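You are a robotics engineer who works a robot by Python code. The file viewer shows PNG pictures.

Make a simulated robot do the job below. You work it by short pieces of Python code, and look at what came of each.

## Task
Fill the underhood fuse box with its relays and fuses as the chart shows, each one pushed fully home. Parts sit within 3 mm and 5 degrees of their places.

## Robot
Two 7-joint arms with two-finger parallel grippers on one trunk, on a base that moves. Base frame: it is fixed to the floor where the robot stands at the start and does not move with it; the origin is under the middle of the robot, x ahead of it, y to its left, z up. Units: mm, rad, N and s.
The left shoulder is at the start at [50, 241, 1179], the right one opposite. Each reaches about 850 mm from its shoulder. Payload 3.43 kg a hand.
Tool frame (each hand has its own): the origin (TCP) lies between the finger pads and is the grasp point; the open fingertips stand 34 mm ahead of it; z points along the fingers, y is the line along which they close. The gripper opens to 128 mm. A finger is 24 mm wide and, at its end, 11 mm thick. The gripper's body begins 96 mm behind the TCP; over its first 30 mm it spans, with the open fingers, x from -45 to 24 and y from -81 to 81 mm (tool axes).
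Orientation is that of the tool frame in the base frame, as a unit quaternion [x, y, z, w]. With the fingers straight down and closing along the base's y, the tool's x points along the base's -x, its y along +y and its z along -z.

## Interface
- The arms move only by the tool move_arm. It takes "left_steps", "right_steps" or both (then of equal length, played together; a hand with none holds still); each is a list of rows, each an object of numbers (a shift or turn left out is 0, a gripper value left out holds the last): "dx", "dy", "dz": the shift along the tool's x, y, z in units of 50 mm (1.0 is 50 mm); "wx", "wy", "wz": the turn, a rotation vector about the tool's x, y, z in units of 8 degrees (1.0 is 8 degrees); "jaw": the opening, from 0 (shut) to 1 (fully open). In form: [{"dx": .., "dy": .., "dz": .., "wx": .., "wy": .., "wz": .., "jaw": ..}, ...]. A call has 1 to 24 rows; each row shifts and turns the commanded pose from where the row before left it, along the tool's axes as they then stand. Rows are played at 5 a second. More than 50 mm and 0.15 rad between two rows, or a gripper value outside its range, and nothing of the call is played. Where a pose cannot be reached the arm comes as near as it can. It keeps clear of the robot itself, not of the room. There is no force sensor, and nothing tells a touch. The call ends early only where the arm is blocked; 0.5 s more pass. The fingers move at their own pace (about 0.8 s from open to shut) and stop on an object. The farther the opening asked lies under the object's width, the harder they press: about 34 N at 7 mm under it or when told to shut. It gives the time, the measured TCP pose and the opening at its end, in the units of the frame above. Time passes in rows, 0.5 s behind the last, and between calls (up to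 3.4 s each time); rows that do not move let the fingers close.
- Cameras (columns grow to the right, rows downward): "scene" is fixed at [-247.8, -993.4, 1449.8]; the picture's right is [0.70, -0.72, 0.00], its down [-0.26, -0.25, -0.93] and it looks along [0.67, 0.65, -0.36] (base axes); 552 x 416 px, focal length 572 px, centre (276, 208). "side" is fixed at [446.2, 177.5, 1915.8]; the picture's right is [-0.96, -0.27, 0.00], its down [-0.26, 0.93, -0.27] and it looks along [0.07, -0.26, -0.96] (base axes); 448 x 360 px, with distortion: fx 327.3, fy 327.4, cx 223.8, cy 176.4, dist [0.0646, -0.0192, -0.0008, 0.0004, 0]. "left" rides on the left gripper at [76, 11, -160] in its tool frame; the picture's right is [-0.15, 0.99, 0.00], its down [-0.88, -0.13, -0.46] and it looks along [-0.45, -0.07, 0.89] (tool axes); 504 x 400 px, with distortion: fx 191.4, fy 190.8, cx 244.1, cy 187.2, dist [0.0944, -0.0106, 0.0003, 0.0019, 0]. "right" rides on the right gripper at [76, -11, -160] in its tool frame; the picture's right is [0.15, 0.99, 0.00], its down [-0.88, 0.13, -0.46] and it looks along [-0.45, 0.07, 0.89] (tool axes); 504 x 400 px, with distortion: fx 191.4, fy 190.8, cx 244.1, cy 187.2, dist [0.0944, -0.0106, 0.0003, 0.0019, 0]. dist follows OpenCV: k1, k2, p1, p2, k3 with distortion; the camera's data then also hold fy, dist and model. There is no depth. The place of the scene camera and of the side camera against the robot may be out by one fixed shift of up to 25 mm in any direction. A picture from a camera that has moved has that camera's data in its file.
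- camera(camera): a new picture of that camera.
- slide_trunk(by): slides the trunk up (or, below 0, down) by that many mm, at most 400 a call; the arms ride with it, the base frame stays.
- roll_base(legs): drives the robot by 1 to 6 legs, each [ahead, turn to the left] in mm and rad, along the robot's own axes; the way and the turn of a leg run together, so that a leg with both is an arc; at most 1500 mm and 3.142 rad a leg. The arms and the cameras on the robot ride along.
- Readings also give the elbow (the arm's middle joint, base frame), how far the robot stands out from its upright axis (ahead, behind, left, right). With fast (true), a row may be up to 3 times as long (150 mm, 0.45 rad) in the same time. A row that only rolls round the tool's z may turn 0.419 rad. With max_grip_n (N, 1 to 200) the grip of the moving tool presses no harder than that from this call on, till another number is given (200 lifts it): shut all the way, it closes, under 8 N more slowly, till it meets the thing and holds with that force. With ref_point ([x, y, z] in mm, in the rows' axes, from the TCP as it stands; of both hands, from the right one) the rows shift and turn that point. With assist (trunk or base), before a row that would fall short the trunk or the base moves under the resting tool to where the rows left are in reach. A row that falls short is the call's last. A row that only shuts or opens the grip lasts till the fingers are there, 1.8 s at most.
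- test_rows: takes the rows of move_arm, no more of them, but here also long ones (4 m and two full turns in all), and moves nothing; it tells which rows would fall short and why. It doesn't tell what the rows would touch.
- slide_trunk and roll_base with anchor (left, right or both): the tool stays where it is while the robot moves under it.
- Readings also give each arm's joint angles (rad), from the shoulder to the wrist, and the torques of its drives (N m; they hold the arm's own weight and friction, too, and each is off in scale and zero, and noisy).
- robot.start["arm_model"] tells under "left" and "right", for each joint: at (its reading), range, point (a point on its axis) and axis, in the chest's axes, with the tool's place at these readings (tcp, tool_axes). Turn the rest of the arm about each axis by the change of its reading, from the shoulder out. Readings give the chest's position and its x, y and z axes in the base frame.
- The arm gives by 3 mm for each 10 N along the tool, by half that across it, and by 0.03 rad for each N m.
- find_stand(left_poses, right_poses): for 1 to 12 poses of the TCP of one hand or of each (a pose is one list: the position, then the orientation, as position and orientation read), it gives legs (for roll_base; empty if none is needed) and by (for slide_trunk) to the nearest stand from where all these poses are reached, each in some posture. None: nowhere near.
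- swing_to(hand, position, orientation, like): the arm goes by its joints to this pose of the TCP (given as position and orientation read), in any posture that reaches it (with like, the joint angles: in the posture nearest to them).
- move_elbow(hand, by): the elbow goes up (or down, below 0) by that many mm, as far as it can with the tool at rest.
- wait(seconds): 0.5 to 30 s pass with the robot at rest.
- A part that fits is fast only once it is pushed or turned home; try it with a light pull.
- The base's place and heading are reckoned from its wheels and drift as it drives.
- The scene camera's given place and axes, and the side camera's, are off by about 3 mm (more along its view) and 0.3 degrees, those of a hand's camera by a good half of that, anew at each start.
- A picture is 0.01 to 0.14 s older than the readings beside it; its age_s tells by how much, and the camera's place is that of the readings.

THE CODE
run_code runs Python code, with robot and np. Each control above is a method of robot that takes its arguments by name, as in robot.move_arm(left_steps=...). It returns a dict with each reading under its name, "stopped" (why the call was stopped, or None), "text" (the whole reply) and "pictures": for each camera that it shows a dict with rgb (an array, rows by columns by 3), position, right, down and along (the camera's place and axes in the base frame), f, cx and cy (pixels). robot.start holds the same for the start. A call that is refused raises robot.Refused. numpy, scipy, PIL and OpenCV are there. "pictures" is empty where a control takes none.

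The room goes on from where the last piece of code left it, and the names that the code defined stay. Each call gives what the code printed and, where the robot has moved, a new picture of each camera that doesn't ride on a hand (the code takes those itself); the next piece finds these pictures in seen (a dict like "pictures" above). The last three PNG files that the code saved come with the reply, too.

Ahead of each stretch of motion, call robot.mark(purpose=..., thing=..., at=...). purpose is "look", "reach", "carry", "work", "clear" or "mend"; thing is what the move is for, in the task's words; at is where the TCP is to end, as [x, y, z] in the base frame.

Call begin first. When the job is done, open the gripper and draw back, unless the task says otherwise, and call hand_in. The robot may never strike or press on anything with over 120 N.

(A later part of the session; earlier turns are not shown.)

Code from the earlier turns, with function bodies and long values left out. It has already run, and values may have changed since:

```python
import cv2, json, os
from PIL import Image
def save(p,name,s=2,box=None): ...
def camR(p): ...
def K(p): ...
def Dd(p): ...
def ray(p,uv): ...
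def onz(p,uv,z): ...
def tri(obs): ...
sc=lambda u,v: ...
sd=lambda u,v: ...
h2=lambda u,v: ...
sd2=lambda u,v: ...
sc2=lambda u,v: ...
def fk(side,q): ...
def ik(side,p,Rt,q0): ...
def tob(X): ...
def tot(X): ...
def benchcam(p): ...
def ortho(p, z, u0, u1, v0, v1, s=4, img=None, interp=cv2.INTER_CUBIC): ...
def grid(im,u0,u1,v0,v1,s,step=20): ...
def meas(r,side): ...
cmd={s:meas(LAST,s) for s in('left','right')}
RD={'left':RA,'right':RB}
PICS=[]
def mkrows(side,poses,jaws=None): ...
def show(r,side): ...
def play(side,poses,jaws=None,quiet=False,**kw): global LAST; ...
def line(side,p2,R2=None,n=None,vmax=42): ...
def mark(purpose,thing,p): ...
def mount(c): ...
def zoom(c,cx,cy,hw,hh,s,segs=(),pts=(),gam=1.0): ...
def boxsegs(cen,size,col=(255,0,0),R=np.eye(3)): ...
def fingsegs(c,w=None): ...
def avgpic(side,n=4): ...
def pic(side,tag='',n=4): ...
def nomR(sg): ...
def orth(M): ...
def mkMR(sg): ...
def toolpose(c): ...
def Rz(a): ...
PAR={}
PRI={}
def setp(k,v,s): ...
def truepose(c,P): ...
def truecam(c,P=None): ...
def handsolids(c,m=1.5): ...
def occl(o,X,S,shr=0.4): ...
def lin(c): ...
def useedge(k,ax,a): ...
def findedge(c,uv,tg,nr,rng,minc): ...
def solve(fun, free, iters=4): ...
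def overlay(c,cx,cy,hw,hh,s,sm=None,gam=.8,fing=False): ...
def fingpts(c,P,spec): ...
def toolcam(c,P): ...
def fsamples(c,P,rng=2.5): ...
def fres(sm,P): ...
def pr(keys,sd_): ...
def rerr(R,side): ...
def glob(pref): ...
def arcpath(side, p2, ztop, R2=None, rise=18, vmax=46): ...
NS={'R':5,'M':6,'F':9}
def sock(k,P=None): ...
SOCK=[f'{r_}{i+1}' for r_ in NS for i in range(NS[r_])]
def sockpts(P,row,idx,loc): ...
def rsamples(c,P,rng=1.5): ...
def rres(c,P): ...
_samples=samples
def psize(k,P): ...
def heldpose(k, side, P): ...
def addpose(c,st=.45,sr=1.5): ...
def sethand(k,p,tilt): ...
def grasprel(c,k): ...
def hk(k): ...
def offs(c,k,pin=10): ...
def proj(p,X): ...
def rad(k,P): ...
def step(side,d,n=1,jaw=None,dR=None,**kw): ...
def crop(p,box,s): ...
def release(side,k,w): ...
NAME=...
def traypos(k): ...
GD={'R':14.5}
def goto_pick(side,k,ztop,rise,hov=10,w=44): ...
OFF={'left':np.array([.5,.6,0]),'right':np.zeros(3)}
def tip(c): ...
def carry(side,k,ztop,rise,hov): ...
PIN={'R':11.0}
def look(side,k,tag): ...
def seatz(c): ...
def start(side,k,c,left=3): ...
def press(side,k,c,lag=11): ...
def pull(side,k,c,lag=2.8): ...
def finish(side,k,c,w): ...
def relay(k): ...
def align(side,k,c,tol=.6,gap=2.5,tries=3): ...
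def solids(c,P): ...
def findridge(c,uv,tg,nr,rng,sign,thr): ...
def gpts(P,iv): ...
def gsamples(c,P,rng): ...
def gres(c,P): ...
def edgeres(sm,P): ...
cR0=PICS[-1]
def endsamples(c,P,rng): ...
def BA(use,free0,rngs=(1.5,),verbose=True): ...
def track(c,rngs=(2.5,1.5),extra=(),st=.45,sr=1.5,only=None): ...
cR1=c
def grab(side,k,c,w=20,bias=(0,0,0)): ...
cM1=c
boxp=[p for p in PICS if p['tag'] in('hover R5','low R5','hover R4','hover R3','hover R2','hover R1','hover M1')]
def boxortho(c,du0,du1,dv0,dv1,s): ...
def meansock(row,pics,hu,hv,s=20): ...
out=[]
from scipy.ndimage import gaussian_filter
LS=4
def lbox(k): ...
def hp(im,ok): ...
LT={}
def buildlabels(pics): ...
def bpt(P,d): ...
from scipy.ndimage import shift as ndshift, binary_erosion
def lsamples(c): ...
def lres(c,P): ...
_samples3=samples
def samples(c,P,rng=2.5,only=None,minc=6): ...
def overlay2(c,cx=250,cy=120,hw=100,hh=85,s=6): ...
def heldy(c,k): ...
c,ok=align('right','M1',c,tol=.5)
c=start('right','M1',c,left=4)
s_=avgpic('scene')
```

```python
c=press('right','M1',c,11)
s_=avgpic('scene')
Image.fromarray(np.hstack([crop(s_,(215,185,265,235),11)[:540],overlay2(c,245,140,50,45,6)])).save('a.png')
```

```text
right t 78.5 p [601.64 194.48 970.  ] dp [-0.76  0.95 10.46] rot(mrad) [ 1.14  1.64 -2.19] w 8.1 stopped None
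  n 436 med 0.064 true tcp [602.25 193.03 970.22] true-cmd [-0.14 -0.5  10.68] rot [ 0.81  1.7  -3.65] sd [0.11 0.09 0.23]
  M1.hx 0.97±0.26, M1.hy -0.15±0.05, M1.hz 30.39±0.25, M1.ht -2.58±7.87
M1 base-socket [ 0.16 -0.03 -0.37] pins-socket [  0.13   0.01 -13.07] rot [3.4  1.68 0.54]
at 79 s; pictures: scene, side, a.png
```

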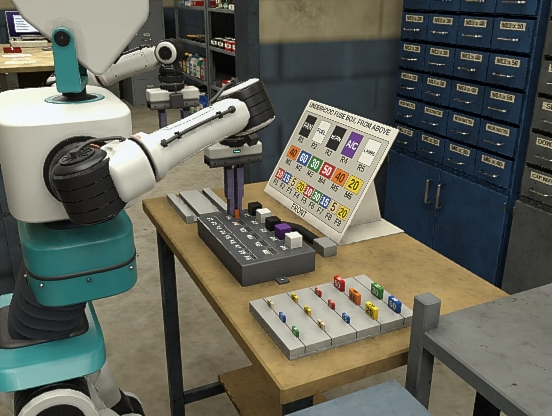

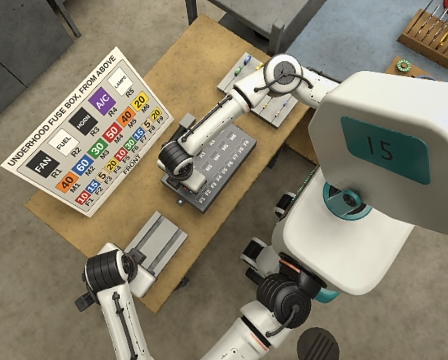

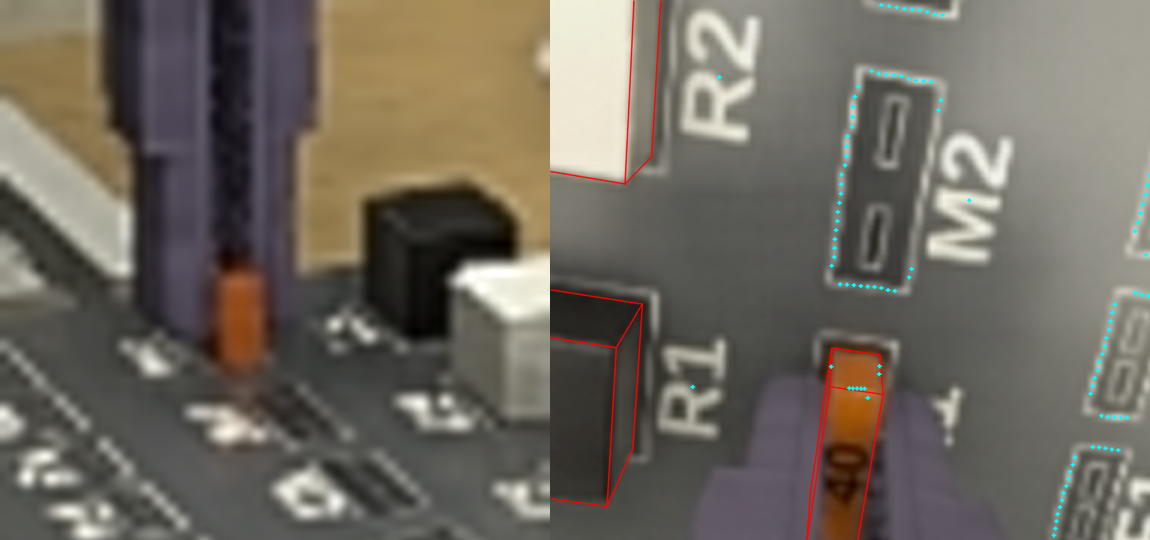

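```python
def sethand(k,p,tilt):
    setp(k+'.hx',p[0],.2); setp(k+'.hy',-.15,.05); setp(k+'.hz',p[2],.1); setp(k+'.ht',tilt,5)
def corr(e):
    # the arm overshoots a small step by about 0.4 mm
    return -np.sign(e)*np.where(np.abs(e)<.3,0,np.maximum(np.abs(e)-.4,.6*np.abs(e)))
def align(side,k,c,tol=(.7,.6),gap=2.5,tries=3):
    c['b'],c['t']=offs(c,k,PIN[k[0]])
    for i in range(tries):
        e=c['t']
        if (np.abs(e[:2])<tol).all() and e[2]<gap+3.5: return c,True
        dz=min(0,-(e[2]-gap-(1 if i==0 else 0))); d=corr(e[:2])
        step(side,[d[0],d[1],dz],1 if abs(dz)<8 else 2); c=look(side,k,'align')
    return c,(np.abs(c['t'][:2])<1.25*np.array(tol)).all()
def start(side,k,c,left=3):
    z=seatz(c); mark('work',NAME[k],np.r_[cmd[side][0][:2],z]); d=.6*corr(c['t'][:2])
    step(side,[d[0],d[1],z+left-cmd[side][0][2]],3); return look(side,k,'started')
OFFP=np.zeros(3)
def goto_pick(side,k,ztop,rise,hov=8,w=24):
    g=traypos(k)+[0,0,34-GD[k[0]]]; mark('reach',NAME[k],g)
    poses=arcpath(side,traypos(k)+[0,0,34+hov]-OFFP,ztop,R2=Rz(-.003)@RD[side],rise=rise)
    play(side,poses,[w]*len(poses)); c=pic(side,'hover pick '+k); PRI[k+'.v']=(PAR[k+'.v'],.5);PRI[k+'.u']=(PAR[k+'.u'],.3); q=track(c,extra=[k+'.u',k+'.v']); return c
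def maxi(k):
    c=goto_pick('right',k,1006,20); ims=[overlay2(c,245,150,40,36,7.5)]
    assert np.abs(tip(c)-traypos(k))[:2].max()<3
    c=grab('right',k,c); assert 7<c['w']<9
    ims.append(overlay2(c,245,150,40,36,7.5))
    c=carry('right',k,1024,24,22); ims.append(overlay2(c,245,145,40,36,7.5)); print('y in hand',heldy(c,k)[:,0])
    Image.fromarray(np.hstack(ims)).save('a.png')
    c,ok=align('right',k,c); assert ok
    c=start('right',k,c,4); assert c['b'][2]<9.5
    c=press('right',k,c,11); ims.append(overlay2(c,245,145,40,36,7.5))
    Image.fromarray(np.vstack([np.hstack(ims[:2]),np.hstack(ims[2:])])).save('a.png')
    return c
finish('right','M1',c,24)
OFF['right']=np.array([.2,.5,0])
c=maxi('M2')
```

```text
right t 79.2 p [601.92 194.59 970.1 ] dp [-0.47  1.06 -2.92] rot(mrad) [ 0.64  4.42 -2.19] w 8.1 stopped None
  n 437 med 0.044 true tcp [602.44 193.08 970.43] true-cmd [ 0.04 -0.45 -2.59] rot [-0.49  4.32 -2.83] sd [0.11 0.09 0.23]
  M1.hx 1.00±0.24, M1.hy -0.15±0.05, M1.hz 30.39±0.25, M1.ht -3.18±7.81
M1 base-socket [ 0.24 -0.06 -0.16] pins-socket [  0.18  -0.03 -12.86] rot [2.7  4.31 1.36]
right t 83.5 p [ 721.44 -289.51  964.4 ] dp [ 0.59  0.25 -0.9 ] rot(mrad) [ 0.64  4.43 -3.83] w 23.5 stopped None
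  n 673 med 0.091 true tcp [ 721.42 -289.49  964.84] true-cmd [ 0.58  0.28 -0.46] rot [ 0.24  3.1  -3.67] sd [0.13 0.14 0.27]
  M2.u 720.80±0.25, M2.v -289.59±0.27
right t 85.2 p [ 720.98 -290.    943.5 ] dp [ 0.66 -0.13 -0.26] rot(mrad) [ 0.64  4.42 -2.19] w 7.6 stopped None
  n 685 med 0.091 true tcp [ 720.71 -289.05  943.43] true-cmd [ 0.38  0.82 -0.33] rot [ 0.02  3.84 -3.41] sd [0.12 0.12 0.25]
  M2.v -289.54±0.23
in hand (array([ 0.49, -0.21, 30.88]), np.float64(0.015937685312551728))
right t 88.5 p [599.   149.65 990.  ] dp [-2.79  0.61 -3.08] rot(mrad) [ 0.64  4.42 -2.19] w 7.6 stopped None
  n 502 med 0.05 true tcp [600.1  148.47 990.92] true-cmd [-1.7  -0.57 -2.16] rot [ 0.09  3.59 -3.95] sd [0.13 0.12 0.24]
  M2.hx 0.50±0.17, M2.hy -0.15±0.05, M2.hz 30.88±0.10, M2.ht 0.64±4.93
M2 base-socket [-1.9  -1.08 19.84] pins-socket [-1.94 -1.08  9.84] rot [-0.54  3.59  0.25]
y in hand [-0.35 -0.4  -0.3 ]
M2 base-socket [-1.9  -1.08 19.84] pins-socket [-1.95 -1.08  7.14] rot [-0.54  3.59  0.25]
right t 89.2 p [603.02 150.61 988.2 ] dp [-0.32  0.89 -1.24] rot(mrad) [ 0.64  4.42 -2.19] w 7.6 stopped None
  n 501 med 0.067 true tcp [602.84 148.57 988.27] true-cmd [-0.5  -1.15 -1.17] rot [-0.88  4.21 -2.91] sd [0.13 0.11 0.23]
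  M2.hx 0.49±0.17, M2.hy -0.15±0.05, M2.hz 30.88±0.10, M2.ht 0.78±4.95
M2 base-socket [ 0.82 -1.01 17.19] pins-socket [ 0.76 -1.03  4.49] rot [-1.65  4.22  1.29]
right t 89.7 p [601.76 151.42 987.  ] dp [-1.13  1.07 -0.45] rot(mrad) [ 0.64  4.43 -3.83] w 7.6 stopped None
  n 478 med 0.068 true tcp [602.86 149.82 986.98] true-cmd [-0.02 -0.53 -0.47] rot [-1.2   2.97 -3.78] sd [0.13 0.11 0.24]
  M2.hx 0.50±0.17, M2.hy -0.15±0.05, M2.hz 30.88±0.10, M2.ht 0.78±4.96
M2 base-socket [ 0.89  0.21 15.9 ] pins-socket [0.85 0.19 3.2 ] rot [-1.97  2.97  0.42]
right t 90.3 p [603.38 150.21 985.1 ] dp [ 1.01 -0.14 -1.65] rot(mrad) [ 0.64  4.43 -3.83] w 7.6 stopped None
  n 475 med 0.073 true tcp [602.58 149.14 985.69] true-cmd [ 0.21 -1.21 -1.06] rot [-1.11  4.34 -3.98] sd [0.13 0.11 0.24]
  M2.hx 0.49±0.17, M2.hy -0.15±0.05, M2.hz 30.88±0.10, M2.ht 0.78±4.95
M2 base-socket [ 0.55 -0.45 14.61] pins-socket [ 0.49 -0.48  1.91] rot [-1.88  4.35  0.22]
right t 91.2 p [603.86 150.07 977.6 ] dp [ 1.67 -0.45  2.52] rot(mrad) [-2.64  6.71 -2.19] w 7.6 stopped None
  n 467 med 0.061 true tcp [602.66 149.54 977.96] true-cmd [ 0.46 -0.98  2.89] rot [-2.56  7.26 -5.47] sd [0.12 0.1  0.23]
  M2.hx 0.42±0.18, M2.hy -0.15±0.05, M2.hz 30.87±0.10, M2.ht 0.72±4.96
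M2 base-socket [ 0.51 -0.04  6.9 ] pins-socket [ 0.41 -0.08 -5.8 ] rot [-3.26  7.27 -1.27]
right t 92.1 p [601.95 151.18 971.5 ] dp [-0.24  0.66 11.43] rot(mrad) [ 0.    0.   -2.19] w 7.6 stopped None
  n 456 med 0.052 true tcp [602.14 149.49 971.92] true-cmd [-0.05 -1.03 11.85] rot [ 0.06  0.04 -4.92] sd [0.11 0.09 0.22]
  M2.hx 0.52±0.19, M2.hy -0.15±0.05, M2.hz 30.88±0.10, M2.ht -0.49±4.98
M2 base-socket [ 0.29 -0.07  0.84] pins-socket [  0.29  -0.07 -11.86] rot [ 0.55  0.04 -0.73]
at 92 s; pictures: scene, side, a.png
```

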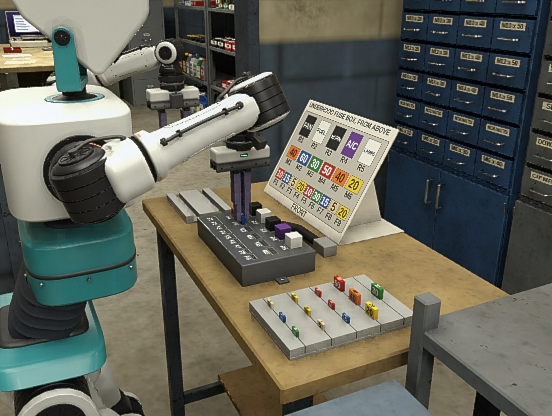

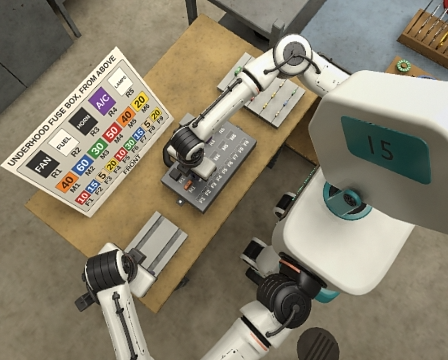

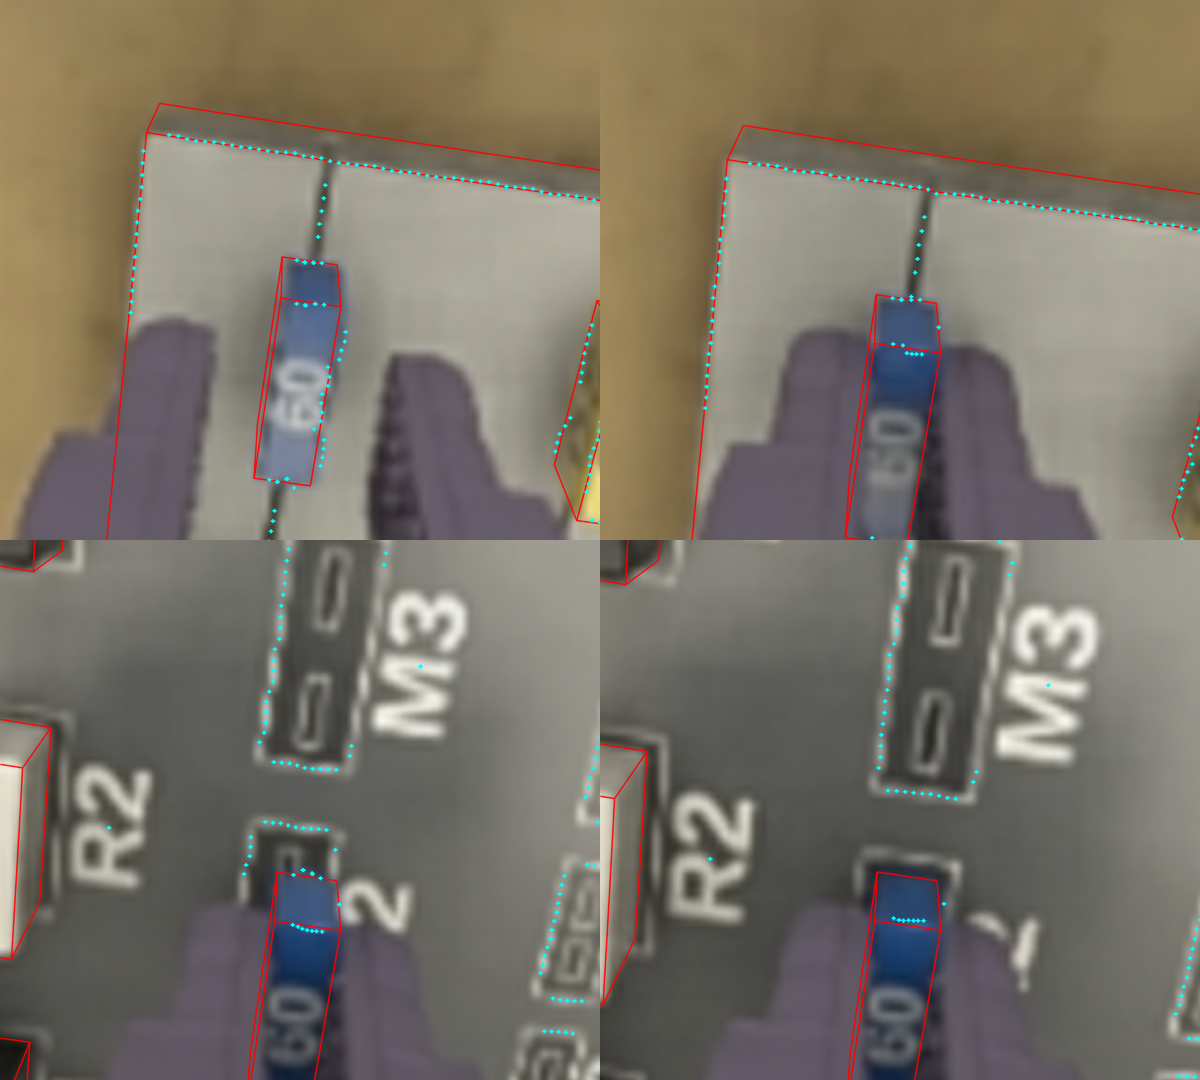

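```python
step('right',[0,0,-3],1); c=look('right','M2','pressed more')
s_=avgpic('scene')
Image.fromarray(np.hstack([crop(s_,(215,185,265,235),11)[:540],zoom(c,245,140,50,45,6)])).save('a.png')
```

```text
right t 92.5 p [601.83 151.24 971.4 ] dp [-0.37  0.71 14.33] rot(mrad) [ 0.5  -2.78 -3.83] w 7.6 stopped None
  n 455 med 0.048 true tcp [602.06 149.49 971.92] true-cmd [-0.13 -1.03 14.85] rot [-0.06 -1.82 -5.32] sd [0.11 0.09 0.22]
  M2.hx 0.51±0.19, M2.hy -0.15±0.05, M2.hz 30.88±0.10, M2.ht -0.40±4.98
M2 base-socket [ 0.29 -0.07  0.85] pins-socket [  0.31  -0.06 -11.85] rot [ 0.34 -1.82 -1.12]
at 93 s; pictures: scene, side, a.png
```

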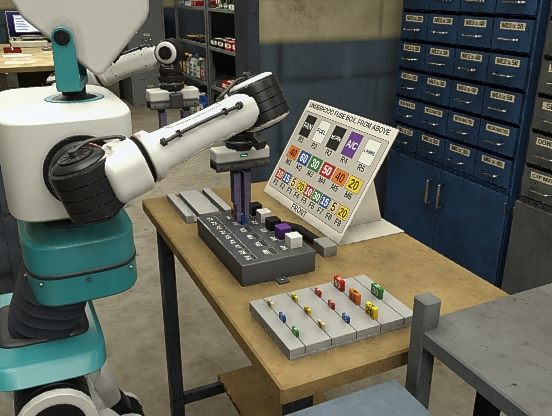

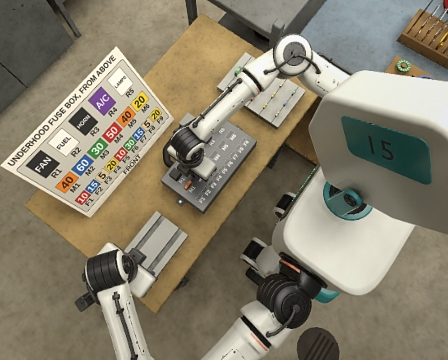

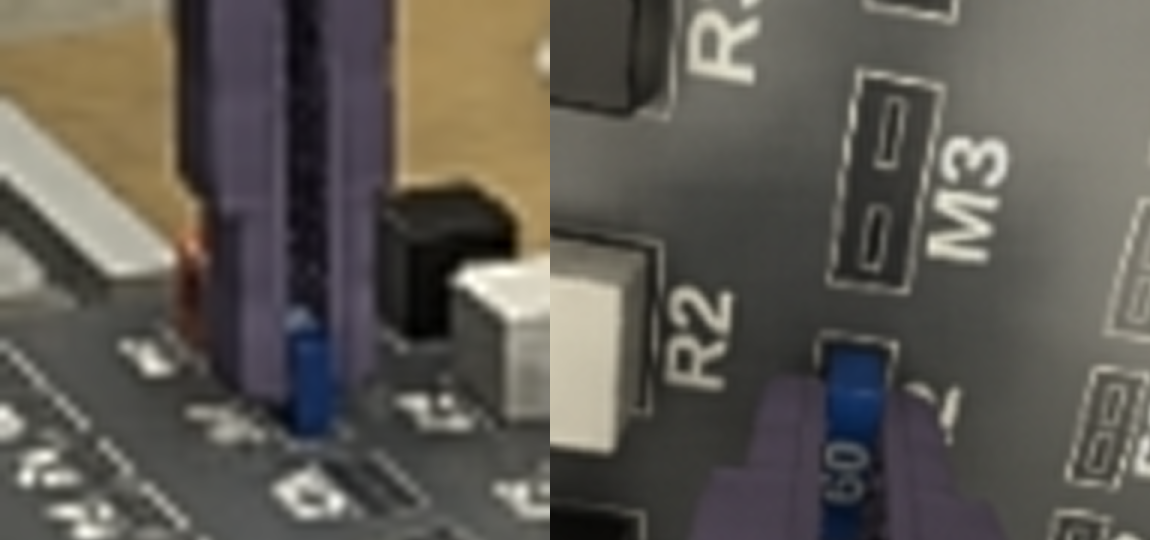

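```python
_al=align
def align(side,k,c,tol=(.9,.75),gap=2.2,tries=3): return _al(side,k,c,tol,gap,tries)
finish('right','M2',c,24)
OFF['right']=np.array([-.3,0,0]); OFFP=np.array([.5,0,0])
c=maxi('M3')
```

```text
right t 93.2 p [602.24 151.28 971.5 ] dp [ 0.04  0.76 -3.22] rot(mrad) [ 1.78  6.07 -1.05] w 7.6 stopped None
  n 455 med 0.051 true tcp [602.47 149.54 971.99] true-cmd [ 0.28 -0.98 -2.73] rot [-1.03  6.62 -3.41] sd [0.11 0.09 0.22]
  M2.hx 0.46±0.19, M2.hy -0.15±0.05, M2.hz 30.87±0.10, M2.ht 0.16±4.97
M2 base-socket [ 0.35 -0.01  0.92] pins-socket [  0.27  -0.02 -11.78] rot [-1.17  6.62  0.79]
right t 97.2 p [ 719.28 -234.94  965.5 ] dp [-0.49 -0.31  0.2 ] rot(mrad) [-0.5   2.78 -2.19] w 23.9 stopped None
  n 1170 med 0.084 true tcp [ 719.39 -234.94  965.61] true-cmd [-0.38 -0.31  0.3 ] rot [ 0.31  1.14 -2.09] sd [0.09 0.11 0.19]
  M3.u 720.27±0.24, M3.v -234.74±0.27
right t 98.7 p [ 720.34 -234.34  942.6 ] dp [-0.35  0.11 -0.4 ] rot(mrad) [-0.5   2.78 -2.19] w 7.8 stopped None
  n 1137 med 0.088 true tcp [ 719.84 -233.8   943.02] true-cmd [-0.85  0.64  0.02] rot [ 1.05  1.88 -2.55] sd [0.07 0.09 0.18]
  M3.v -234.73±0.21
in hand (array([ 0.95, -0.49, 30.46]), np.float64(1.0459713432079882))
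right t 101.5 p [601.7  106.81 991.3 ] dp [-0.41 -0.09 -1.36] rot(mrad) [-0.5   2.78 -2.19] w 7.6 stopped None
  n 465 med 0.077 true tcp [601.64 105.85 992.39] true-cmd [-0.48 -1.05 -0.27] rot [-0.78  3.91 -1.97] sd [0.14 0.12 0.26]
  M3.hx 0.92±0.17, M3.hy -0.15±0.05, M3.hz 30.46±0.10, M3.ht 1.60±4.94
M3 base-socket [-0.19 -1.06 21.73] pins-socket [-0.23 -1.08 11.73] rot [-2.37  3.92  2.23]
y in hand [-0.15 -0.25 -0.3 ]
M3 base-socket [-0.19 -1.06 21.73] pins-socket [-0.24 -1.09  9.03] rot [-2.37  3.92  2.23]
right t 102.1 p [601.13 107.77 987.  ] dp [-0.98  0.18  0.17] rot(mrad) [-0.5   2.78 -2.19] w 7.6 stopped None
  n 461 med 0.069 true tcp [602.72 106.67 986.99] true-cmd [ 0.61 -0.91  0.16] rot [-0.62  2.55 -1.65] sd [0.13 0.11 0.25]
  M3.hx 0.92±0.17, M3.hy -0.15±0.05, M3.hz 30.46±0.10, M3.ht 1.64±4.93
M3 base-socket [ 0.95 -0.23 16.33] pins-socket [ 0.92 -0.26  3.63] rot [-2.26  2.55  2.55]
right t 102.5 p [602.72 106.65 986.  ] dp [ 1.16 -0.94  0.6 ] rot(mrad) [-0.5   2.78 -2.19] w 7.6 stopped None
  n 461 med 0.062 true tcp [602.39 106.9  985.96] true-cmd [ 0.83 -0.69  0.56] rot [-0.27  3.16 -2.42] sd [0.13 0.11 0.25]
  M3.hx 0.91±0.17, M3.hy -0.15±0.05, M3.hz 30.46±0.10, M3.ht 1.67±4.94
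M3 base-socket [ 0.6   0.02 15.3 ] pins-socket [ 0.56 -0.01  2.6 ] rot [-1.93  3.16  1.78]
right t 103.4 p [600.71 108.04 978.  ] dp [-0.65  0.45  3.34] rot(mrad) [ 0.    0.   -2.19] w 7.6 stopped None
  n 430 med 0.081 true tcp [601.63 106.9  978.06] true-cmd [ 0.27 -0.68  3.4 ] rot [-0.57  0.02 -2.99] sd [0.12 0.1  0.25]
  M3.hx 0.89±0.18, M3.hy -0.15±0.05, M3.hz 30.45±0.10, M3.ht 1.50±4.96
M3 base-socket [-0.03  0.04  7.4 ] pins-socket [-0.03  0.01 -5.3 ] rot [-2.07  0.03  1.21]
right t 104.5 p [602.23 107.96 970.5 ] dp [ 0.87  0.38 10.84] rot(mrad) [ 1.14  1.64 -3.83] w 7.6 stopped None
  n 438 med 0.07 true tcp [601.86 106.9  971.26] true-cmd [ 0.5  -0.68 11.61] rot [ 0.56  0.82 -4.  ] sd [0.11 0.1  0.23]
  M3.hx 0.99±0.19, M3.hy -0.15±0.05, M3.hz 30.46±0.10, M3.ht 0.52±4.97
M3 base-socket [ 0.16 -0.01  0.6 ] pins-socket [  0.15  -0.01 -12.1 ] rot [0.05 0.82 0.19]
at 104 s; pictures: scene, side, a.png
```

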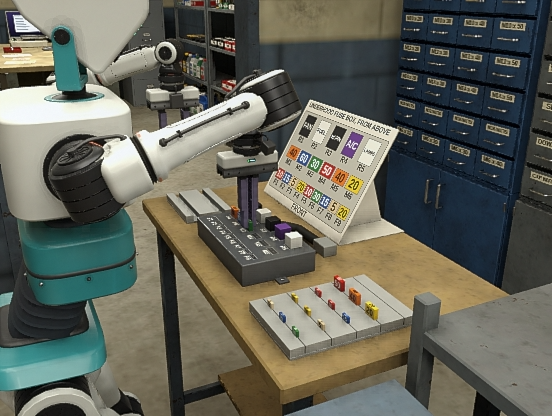

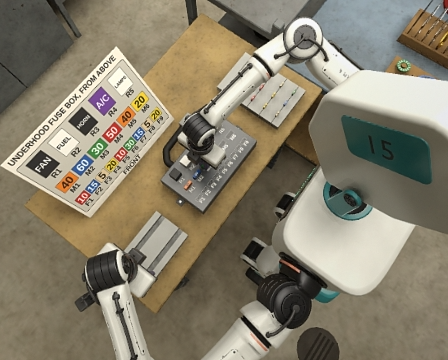

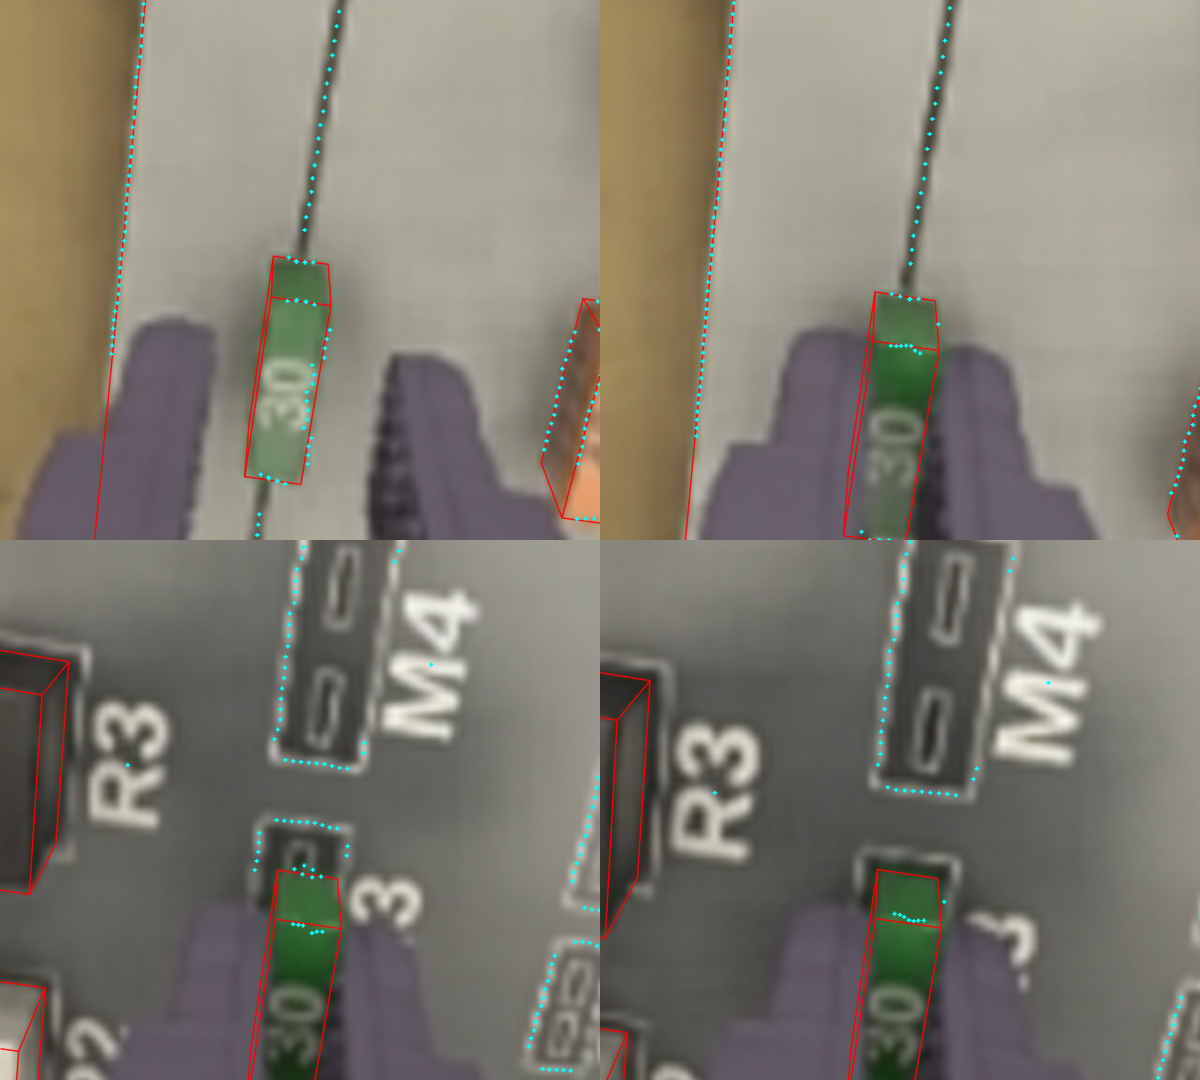

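```python
finish('right','M3',c,24)
OFF['right']=np.array([0,-.8,0]); OFFP=np.array([0,0,0])
c=maxi('M4')
```

```text
right t 105.1 p [602.29 108.09 970.6 ] dp [ 0.93  0.51 -3.46] rot(mrad) [ 0.64  4.42 -2.19] w 7.6 stopped None
  n 438 med 0.075 true tcp [601.97 106.96 971.38] true-cmd [ 0.61 -0.63 -2.68] rot [-0.7   3.43 -2.95] sd [0.11 0.1  0.23]
  M3.hx 0.98±0.19, M3.hy -0.15±0.05, M3.hz 30.46±0.10, M3.ht 0.60±4.97
M3 base-socket [0.16 0.   0.71] pins-socket [  0.12  -0.01 -11.99] rot [-1.29  3.43  1.25]
right t 108.6 p [ 669.96 -180.63  964.4 ] dp [-0.62 -0.83 -0.9 ] rot(mrad) [ 0.64  4.42 -2.19] w 23.8 stopped None
  n 1317 med 0.088 true tcp [ 669.71 -179.94  964.96] true-cmd [-0.86 -0.14 -0.35] rot [ 1.17  2.86 -2.66] sd [0.09 0.11 0.12]
  M4.u 670.59±0.24, M4.v -179.78±0.27
right t 110.3 p [ 670.4 -179.5  944.4] dp [-1.15  0.17  0.75] rot(mrad) [ 0.64  4.42 -2.19] w 7.8 stopped None
  n 1367 med 0.091 true tcp [ 671.15 -179.65  944.33] true-cmd [-0.39  0.03  0.68] rot [ 1.69  2.31 -2.4 ] sd [0.07 0.09 0.11]
  M4.v -179.63±0.22
in hand (array([ 0.04,  0.49, 31.77]), np.float64(1.6835671405844514))
right t 112.7 p [601.07  65.18 995.1 ] dp [-0.56  1.5   1.13] rot(mrad) [ 0.64  4.42 -2.19] w 7.8 stopped None
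  n 377 med 0.076 true tcp [601.31  64.7  994.84] true-cmd [-0.32  1.02  0.87] rot [-0.01  3.47 -3.37] sd [0.14 0.13 0.3 ]
  M4.hx -0.00±0.17, M4.hy -0.15±0.05, M4.hz 31.77±0.10, M4.ht 2.43±4.93
M4 base-socket [-0.32  1.84 22.87] pins-socket [-0.36  1.81 12.87] rot [-2.44  3.48  0.83]
y in hand [-0.15 -0.2  -0.15]
M4 base-socket [-0.32  1.84 22.87] pins-socket [-0.37  1.81 10.17] rot [-2.44  3.48  0.83]
right t 113.3 p [602.2   63.57 987.4 ] dp [0.35 1.3  0.4 ] rot(mrad) [-0.5   2.78 -2.19] w 7.8 stopped None
  n 367 med 0.064 true tcp [601.01  61.96 987.97] true-cmd [-0.84 -0.31  0.97] rot [-1.51  2.71 -2.49] sd [0.14 0.12 0.29]
  M4.hx -0.02±0.17, M4.hy -0.15±0.05, M4.hz 31.77±0.10, M4.ht 2.39±4.95
M4 base-socket [-0.59 -0.95 16.  ] pins-socket [-0.62 -1.    3.3 ] rot [-3.9   2.72  1.71]
right t 113.7 p [601.99  63.28 987.  ] dp [-0.23  0.41  1.1 ] rot(mrad) [ 0.64  4.42 -2.19] w 7.8 stopped None
  n 370 med 0.08 true tcp [601.4   62.79 986.67] true-cmd [-0.83 -0.08  0.77] rot [-0.2   4.78 -2.97] sd [0.14 0.12 0.29]
  M4.hx 0.01±0.17, M4.hy -0.15±0.05, M4.hz 31.77±0.10, M4.ht 2.45±4.94
M4 base-socket [-0.29 -0.09 14.7 ] pins-socket [-0.35 -0.13  2.  ] rot [-2.64  4.79  1.23]
right t 114.6 p [602.12  64.07 980.6 ] dp [-0.23  1.2   4.63] rot(mrad) [ 1.14  1.64 -2.19] w 7.8 stopped None
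  n 366 med 0.09 true tcp [601.75  62.97 980.75] true-cmd [-0.6   0.09  4.78] rot [ 0.59  2.17 -2.87] sd [0.13 0.11 0.29]
  M4.hx -0.00±0.18, M4.hy -0.15±0.05, M4.hz 31.77±0.10, M4.ht 2.45±4.95
M4 base-socket [0.18 0.13 8.78] pins-socket [ 0.15  0.11 -3.92] rot [-1.86  2.17  1.33]
right t 115.4 p [601.31  63.67 971.9 ] dp [-1.04  0.8  10.93] rot(mrad) [ 0.5  -2.78 -2.19] w 7.8 stopped None
  n 361 med 0.059 true tcp [601.48  63.04 972.23] true-cmd [-0.87  0.17 11.26] rot [ 2.47 -2.81 -3.51] sd [0.12 0.1  0.27]
  M4.hx 0.00±0.19, M4.hy -0.15±0.05, M4.hz 31.77±0.10, M4.ht 1.85±4.96
M4 base-socket [0.12 0.29 0.26] pins-socket [  0.16   0.3  -12.44] rot [ 0.61 -2.81  0.68]
at 115 s; pictures: scene, side, a.png
```

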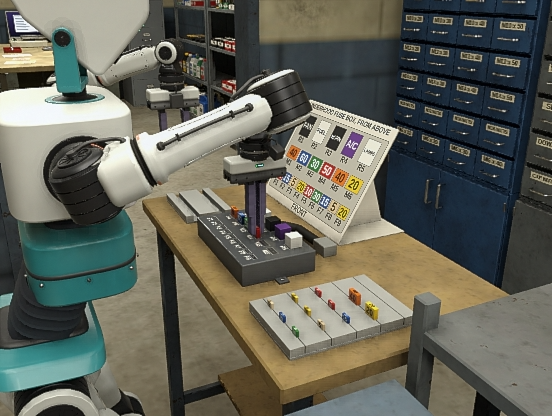

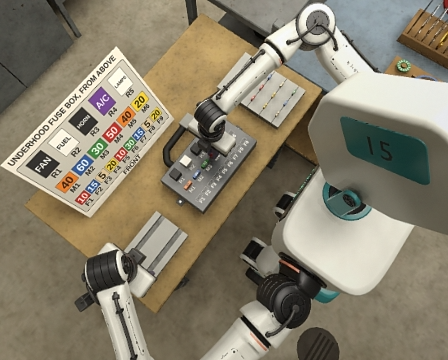

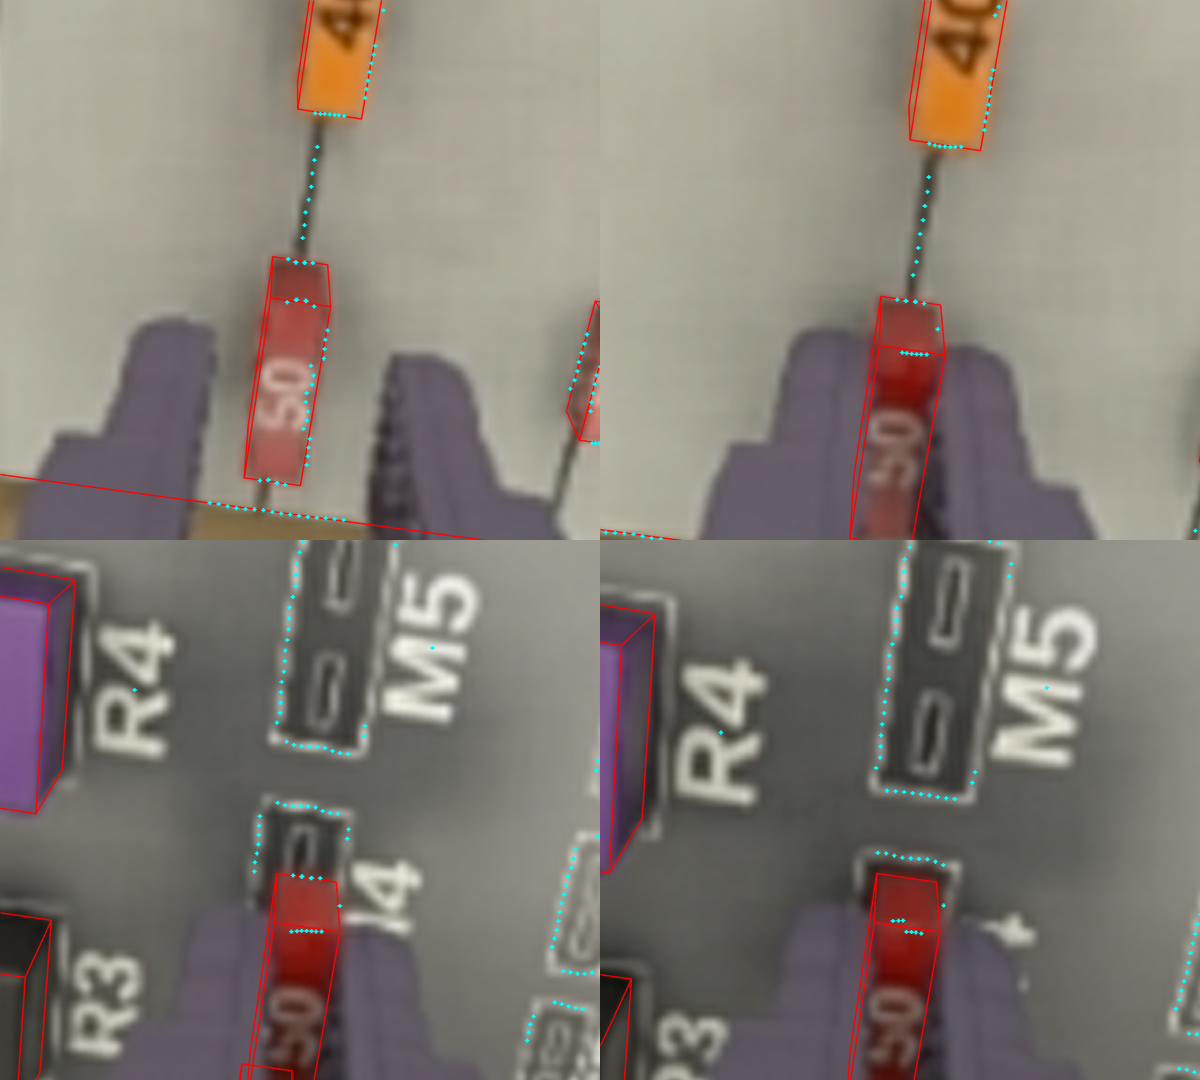

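```python
def corr2(side,c):
    # half of the arm's present offset from its aim is chance and will not repeat
    off=(truecam(c)['tcp']-cmd[side][0])[:2]; return -c['t'][:2]+.5*(off-OFF[side][:2])
def align(side,k,c,tol=(.9,.75),gap=2.2,tries=3):
    c['b'],c['t']=offs(c,k,PIN[k[0]])
    for i in range(tries):
        e=c['t']
        if (np.abs(e[:2])<tol).all() and e[2]<gap+4: return c,True
        dz=min(0,-(e[2]-gap-(1 if i==0 else 0))); d=corr2(side,c) if i==0 else corr(e[:2])
        step(side,[d[0],d[1],dz],1 if abs(dz)<8 else 2); c=look(side,k,'align')
    return c,(np.abs(c['t'][:2])<1.25*np.array(tol)).all()
finish('right','M4',c,24)
OFF['right']=np.array([-.3,-.2,0]); OFFP=np.array([-.4,0,0])
c=maxi('M5')
```

```text
right t 116.2 p [601.41  63.7  972.  ] dp [-0.94  0.83 -3.03] rot(mrad) [ 1.14  1.64 -2.19] w 7.8 stopped None
  n 361 med 0.06 true tcp [601.64  63.11 972.33] true-cmd [-0.71  0.24 -2.71] rot [ 0.81  0.35 -2.9 ] sd [0.12 0.1  0.27]
  M4.hx -0.01±0.19, M4.hy -0.15±0.05, M4.hz 31.77±0.10, M4.ht 2.01±4.95
M4 base-socket [0.14 0.3  0.36] pins-socket [  0.14   0.28 -12.34] rot [-1.2   0.36  1.3 ]
right t 119.6 p [ 670.34 -235.    965.1 ] dp [-0.56 -0.02 -0.2 ] rot(mrad) [ 1.14  1.64 -2.19] w 23.8 stopped None
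  n 1066 med 0.091 true tcp [ 670.78 -234.34  965.45] true-cmd [-0.12  0.65  0.15] rot [ 1.81 -0.18 -2.75] sd [0.1  0.1  0.14]
  M5.u 670.43±0.25, M5.v -234.74±0.26
right t 121.3 p [ 671.85 -233.91  944.5 ] dp [1.31 1.54 1.34] rot(mrad) [ 2.28  3.28 -2.19] w 7.9 stopped None
  n 1054 med 0.087 true tcp [ 670.94 -234.4   944.25] true-cmd [0.4  1.05 1.1 ] rot [ 1.93  1.38 -2.77] sd [0.08 0.08 0.12]
  M5.v -234.66±0.23
in hand (array([ 0.32,  0.47, 31.7 ]), np.float64(1.9308973962523093))
right t 123.7 p [602.6   24.35 993.8 ] dp [ 0.85  4.1  -0.1 ] rot(mrad) [ 2.28  3.28 -2.19] w 7.9 stopped None
  n 246 med 0.108 true tcp [601.41  22.58 994.56] true-cmd [-0.34  2.33  0.67] rot [ 1.    2.51 -1.92] sd [0.16 0.16 0.37]
  M5.hx 0.29±0.17, M5.hy -0.15±0.05, M5.hz 31.69±0.10, M5.ht 2.48±4.96
M5 base-socket [-0.    2.58 22.67] pins-socket [-0.03  2.56 12.67] rot [-1.48  2.52  2.28]
y in hand [-0.2  -0.15 -0.1 ]
M5 base-socket [-0.    2.58 22.67] pins-socket [-0.03  2.56  9.97] rot [-1.48  2.52  2.28]
right t 124.4 p [602.14  22.15 988.5 ] dp [0.37 3.19 1.37] rot(mrad) [ 2.28  3.28 -2.19] w 7.9 stopped None
  n 243 med 0.106 true tcp [601.38  20.42 988.24] true-cmd [-0.39  1.46  1.11] rot [ 1.99  2.62 -1.87] sd [0.16 0.16 0.36]
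  M5.hx 0.27±0.17, M5.hy -0.15±0.05, M5.hz 31.69±0.10, M5.ht 2.62±4.96
M5 base-socket [-0.04  0.47 16.34] pins-socket [-0.07  0.46  3.64] rot [-0.63  2.62  2.33]
right t 125.4 p [601.02  20.56 980.4 ] dp [-0.74  1.77  4.51] rot(mrad) [ 6.07 -1.78 -1.05] w 7.9 stopped None
  n 215 med 0.097 true tcp [601.23  19.72 979.07] true-cmd [-0.53  0.92  3.18] rot [ 4.38 -1.7  -1.87] sd [0.16 0.15 0.37]
  M5.hx 0.28±0.18, M5.hy -0.15±0.05, M5.hz 31.69±0.10, M5.ht 2.43±4.97
M5 base-socket [-0.   -0.14  7.18] pins-socket [ 0.02 -0.12 -5.52] rot [ 1.94 -1.7   2.33]
right t 126.5 p [600.46  21.21 971.7 ] dp [-1.3   2.41 10.81] rot(mrad) [ 2.64 -6.71 -3.83] w 7.9 stopped None
  n 225 med 0.097 true tcp [601.12  19.89 972.1 ] true-cmd [-0.64  1.1  11.2 ] rot [ 2.5  -5.86 -3.58] sd [0.14 0.15 0.35]
  M5.hx 0.33±0.18, M5.hy -0.15±0.05, M5.hz 31.70±0.10, M5.ht 1.58±4.96
M5 base-socket [ 0.07 -0.08  0.2 ] pins-socket [  0.14  -0.07 -12.5 ] rot [ 0.91 -5.86  0.61]
at 126 s; pictures: scene, side, a.png
```

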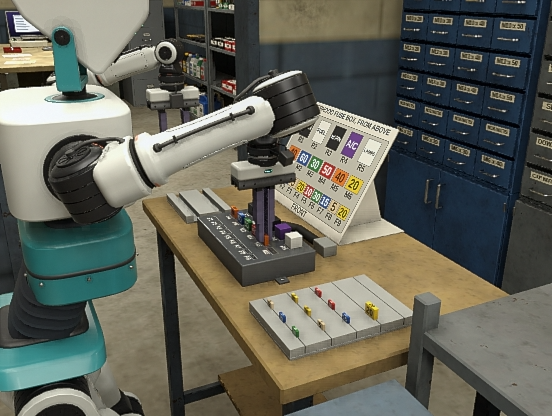

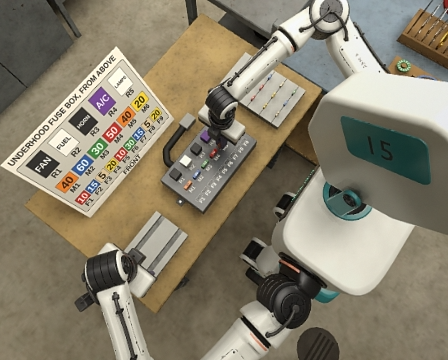

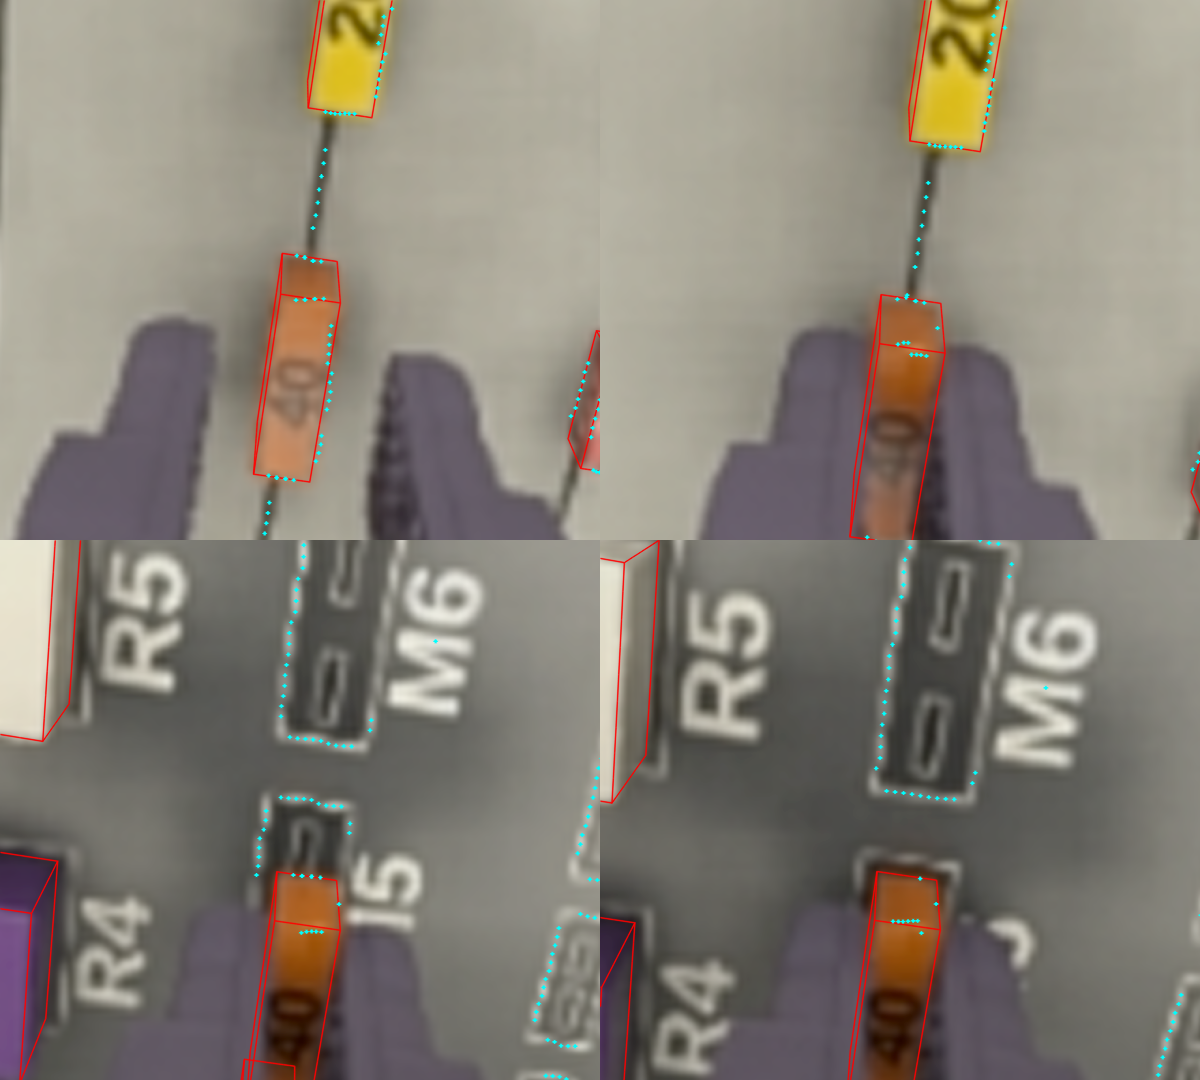

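```python
rb=[p for p in PICS if p['side']=='right' and p['tag'].startswith(('hover M','pressed M'))]
buildlabels(boxp[:-1]+rb); print(list(LT))
finish('right','M5',c,24)
OFF['right']=np.array([-.4,.8,0]); OFFP=np.array([-.2,.3,0])
c=maxi('M6')
```

```text
['R1', 'R2', 'R3', 'R4', 'M1', 'M2', 'M3', 'M4', 'M5', 'M6', 'F1', 'F2', 'F3', 'F4', 'F5', 'F6', 'F7', 'F8', 'F9', 'R5']
right t 127.1 p [600.81  21.12 971.8 ] dp [-0.95  2.33 -3.1 ] rot(mrad) [ 5.07  3.78 -2.19] w 7.9 stopped None
  n 245 med 0.093 true tcp [601.53  19.89 971.57] true-cmd [-0.23  1.1  -3.33] rot [ 4.77  4.04 -2.7 ] sd [0.14 0.14 0.33]
  M5.hx 0.31±0.18, M5.hy -0.15±0.05, M5.hz 31.69±0.10, M5.ht 1.74±4.96
M5 base-socket [ 0.06  0.03 -0.33] pins-socket [  0.01   0.07 -13.03] rot [3.05 4.04 1.5 ]
right t 130.6 p [ 668.93 -289.19  964.9 ] dp [-1.57  0.74 -0.4 ] rot(mrad) [ 2.14 -3.93 -1.05] w 23.6 stopped None
  n 629 med 0.083 true tcp [ 669.9  -288.72  965.47] true-cmd [-0.6   1.22  0.16] rot [ 1.86 -4.02 -2.2 ] sd [0.13 0.12 0.18]
  M6.u 670.35±0.23, M6.v -289.71±0.27
right t 132.2 p [ 671.4  -290.09  941.4 ] dp [ 0.58  0.9  -1.74] rot(mrad) [ 0.    0.   -2.19] w 8.1 stopped None
  n 629 med 0.089 true tcp [ 670.9  -289.6   942.88] true-cmd [ 0.08  1.39 -0.27] rot [ 1.98 -0.36 -2.61] sd [0.11 0.1  0.16]
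  M6.v -289.62±0.22
in hand (array([ 0.08,  0.56, 30.32]), np.float64(1.978362379685023))
right t 134.6 p [600.03 -23.55 993.3 ] dp [-1.64  0.54  0.78] rot(mrad) [ 3.28 -2.28 -2.19] w 7.6 stopped None
  n 370 med 0.093 true tcp [600.74 -24.18 992.6 ] true-cmd [-0.93 -0.09  0.08] rot [ 2.02 -3.   -2.6 ] sd [0.19 0.15 0.3 ]
  M6.hx -0.00±0.17, M6.hy -0.15±0.05, M6.hz 30.31±0.10, M6.ht 2.67±4.96
M6 base-socket [-0.25 -0.75 22.09] pins-socket [-0.22 -0.76 12.09] rot [-0.66 -3.    1.6 ]
y in hand [-0.2  -0.2  -0.15]
M6 base-socket [-0.25 -0.75 22.09] pins-socket [-0.22 -0.76  9.39] rot [-0.66 -3.    1.6 ]
right t 135.2 p [601.24 -23.63 986.9 ] dp [-0.39  0.14  0.57] rot(mrad) [ 1.64 -1.14 -2.19] w 7.6 stopped None
  n 356 med 0.092 true tcp [601.17 -23.92 985.77] true-cmd [-0.46 -0.15 -0.57] rot [ 2.76 -1.43 -2.13] sd [0.18 0.14 0.3 ]
  M6.hx -0.00±0.17, M6.hy -0.15±0.05, M6.hz 30.31±0.10, M6.ht 2.65±4.96
M6 base-socket [ 0.11 -0.46 15.26] pins-socket [ 0.12 -0.46  2.56] rot [ 0.11 -1.43  2.06]
right t 136.0 p [601.2  -22.69 977.2 ] dp [-0.42  0.92  2.69] rot(mrad) [ 2.14 -3.92 -2.19] w 7.6 stopped None
  n 336 med 0.098 true tcp [601.06 -22.95 976.18] true-cmd [-0.56  0.65  1.67] rot [ 2.25 -3.77 -3.74] sd [0.18 0.14 0.29]
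  M6.hx 0.03±0.18, M6.hy -0.15±0.05, M6.hz 30.31±0.10, M6.ht 2.43±4.97
M6 base-socket [0.09 0.46 5.67] pins-socket [ 0.14  0.45 -7.03] rot [-0.19 -3.77  0.45]
right t 137.0 p [600.78 -21.56 970.6 ] dp [-0.84  2.05 11.09] rot(mrad) [ 2.64 -6.71 -2.19] w 7.6 stopped None
  n 323 med 0.099 true tcp [600.93 -22.61 970.02] true-cmd [-0.69  0.99 10.51] rot [ 3.3  -7.06 -3.78] sd [0.18 0.13 0.29]
  M6.hx -0.00±0.18, M6.hy -0.15±0.05, M6.hz 30.31±0.10, M6.ht 2.50±4.98
M6 base-socket [ 0.1   0.87 -0.49] pins-socket [  0.19   0.88 -13.19] rot [ 0.79 -7.06  0.41]
at 137 s; pictures: scene, side, a.png
```

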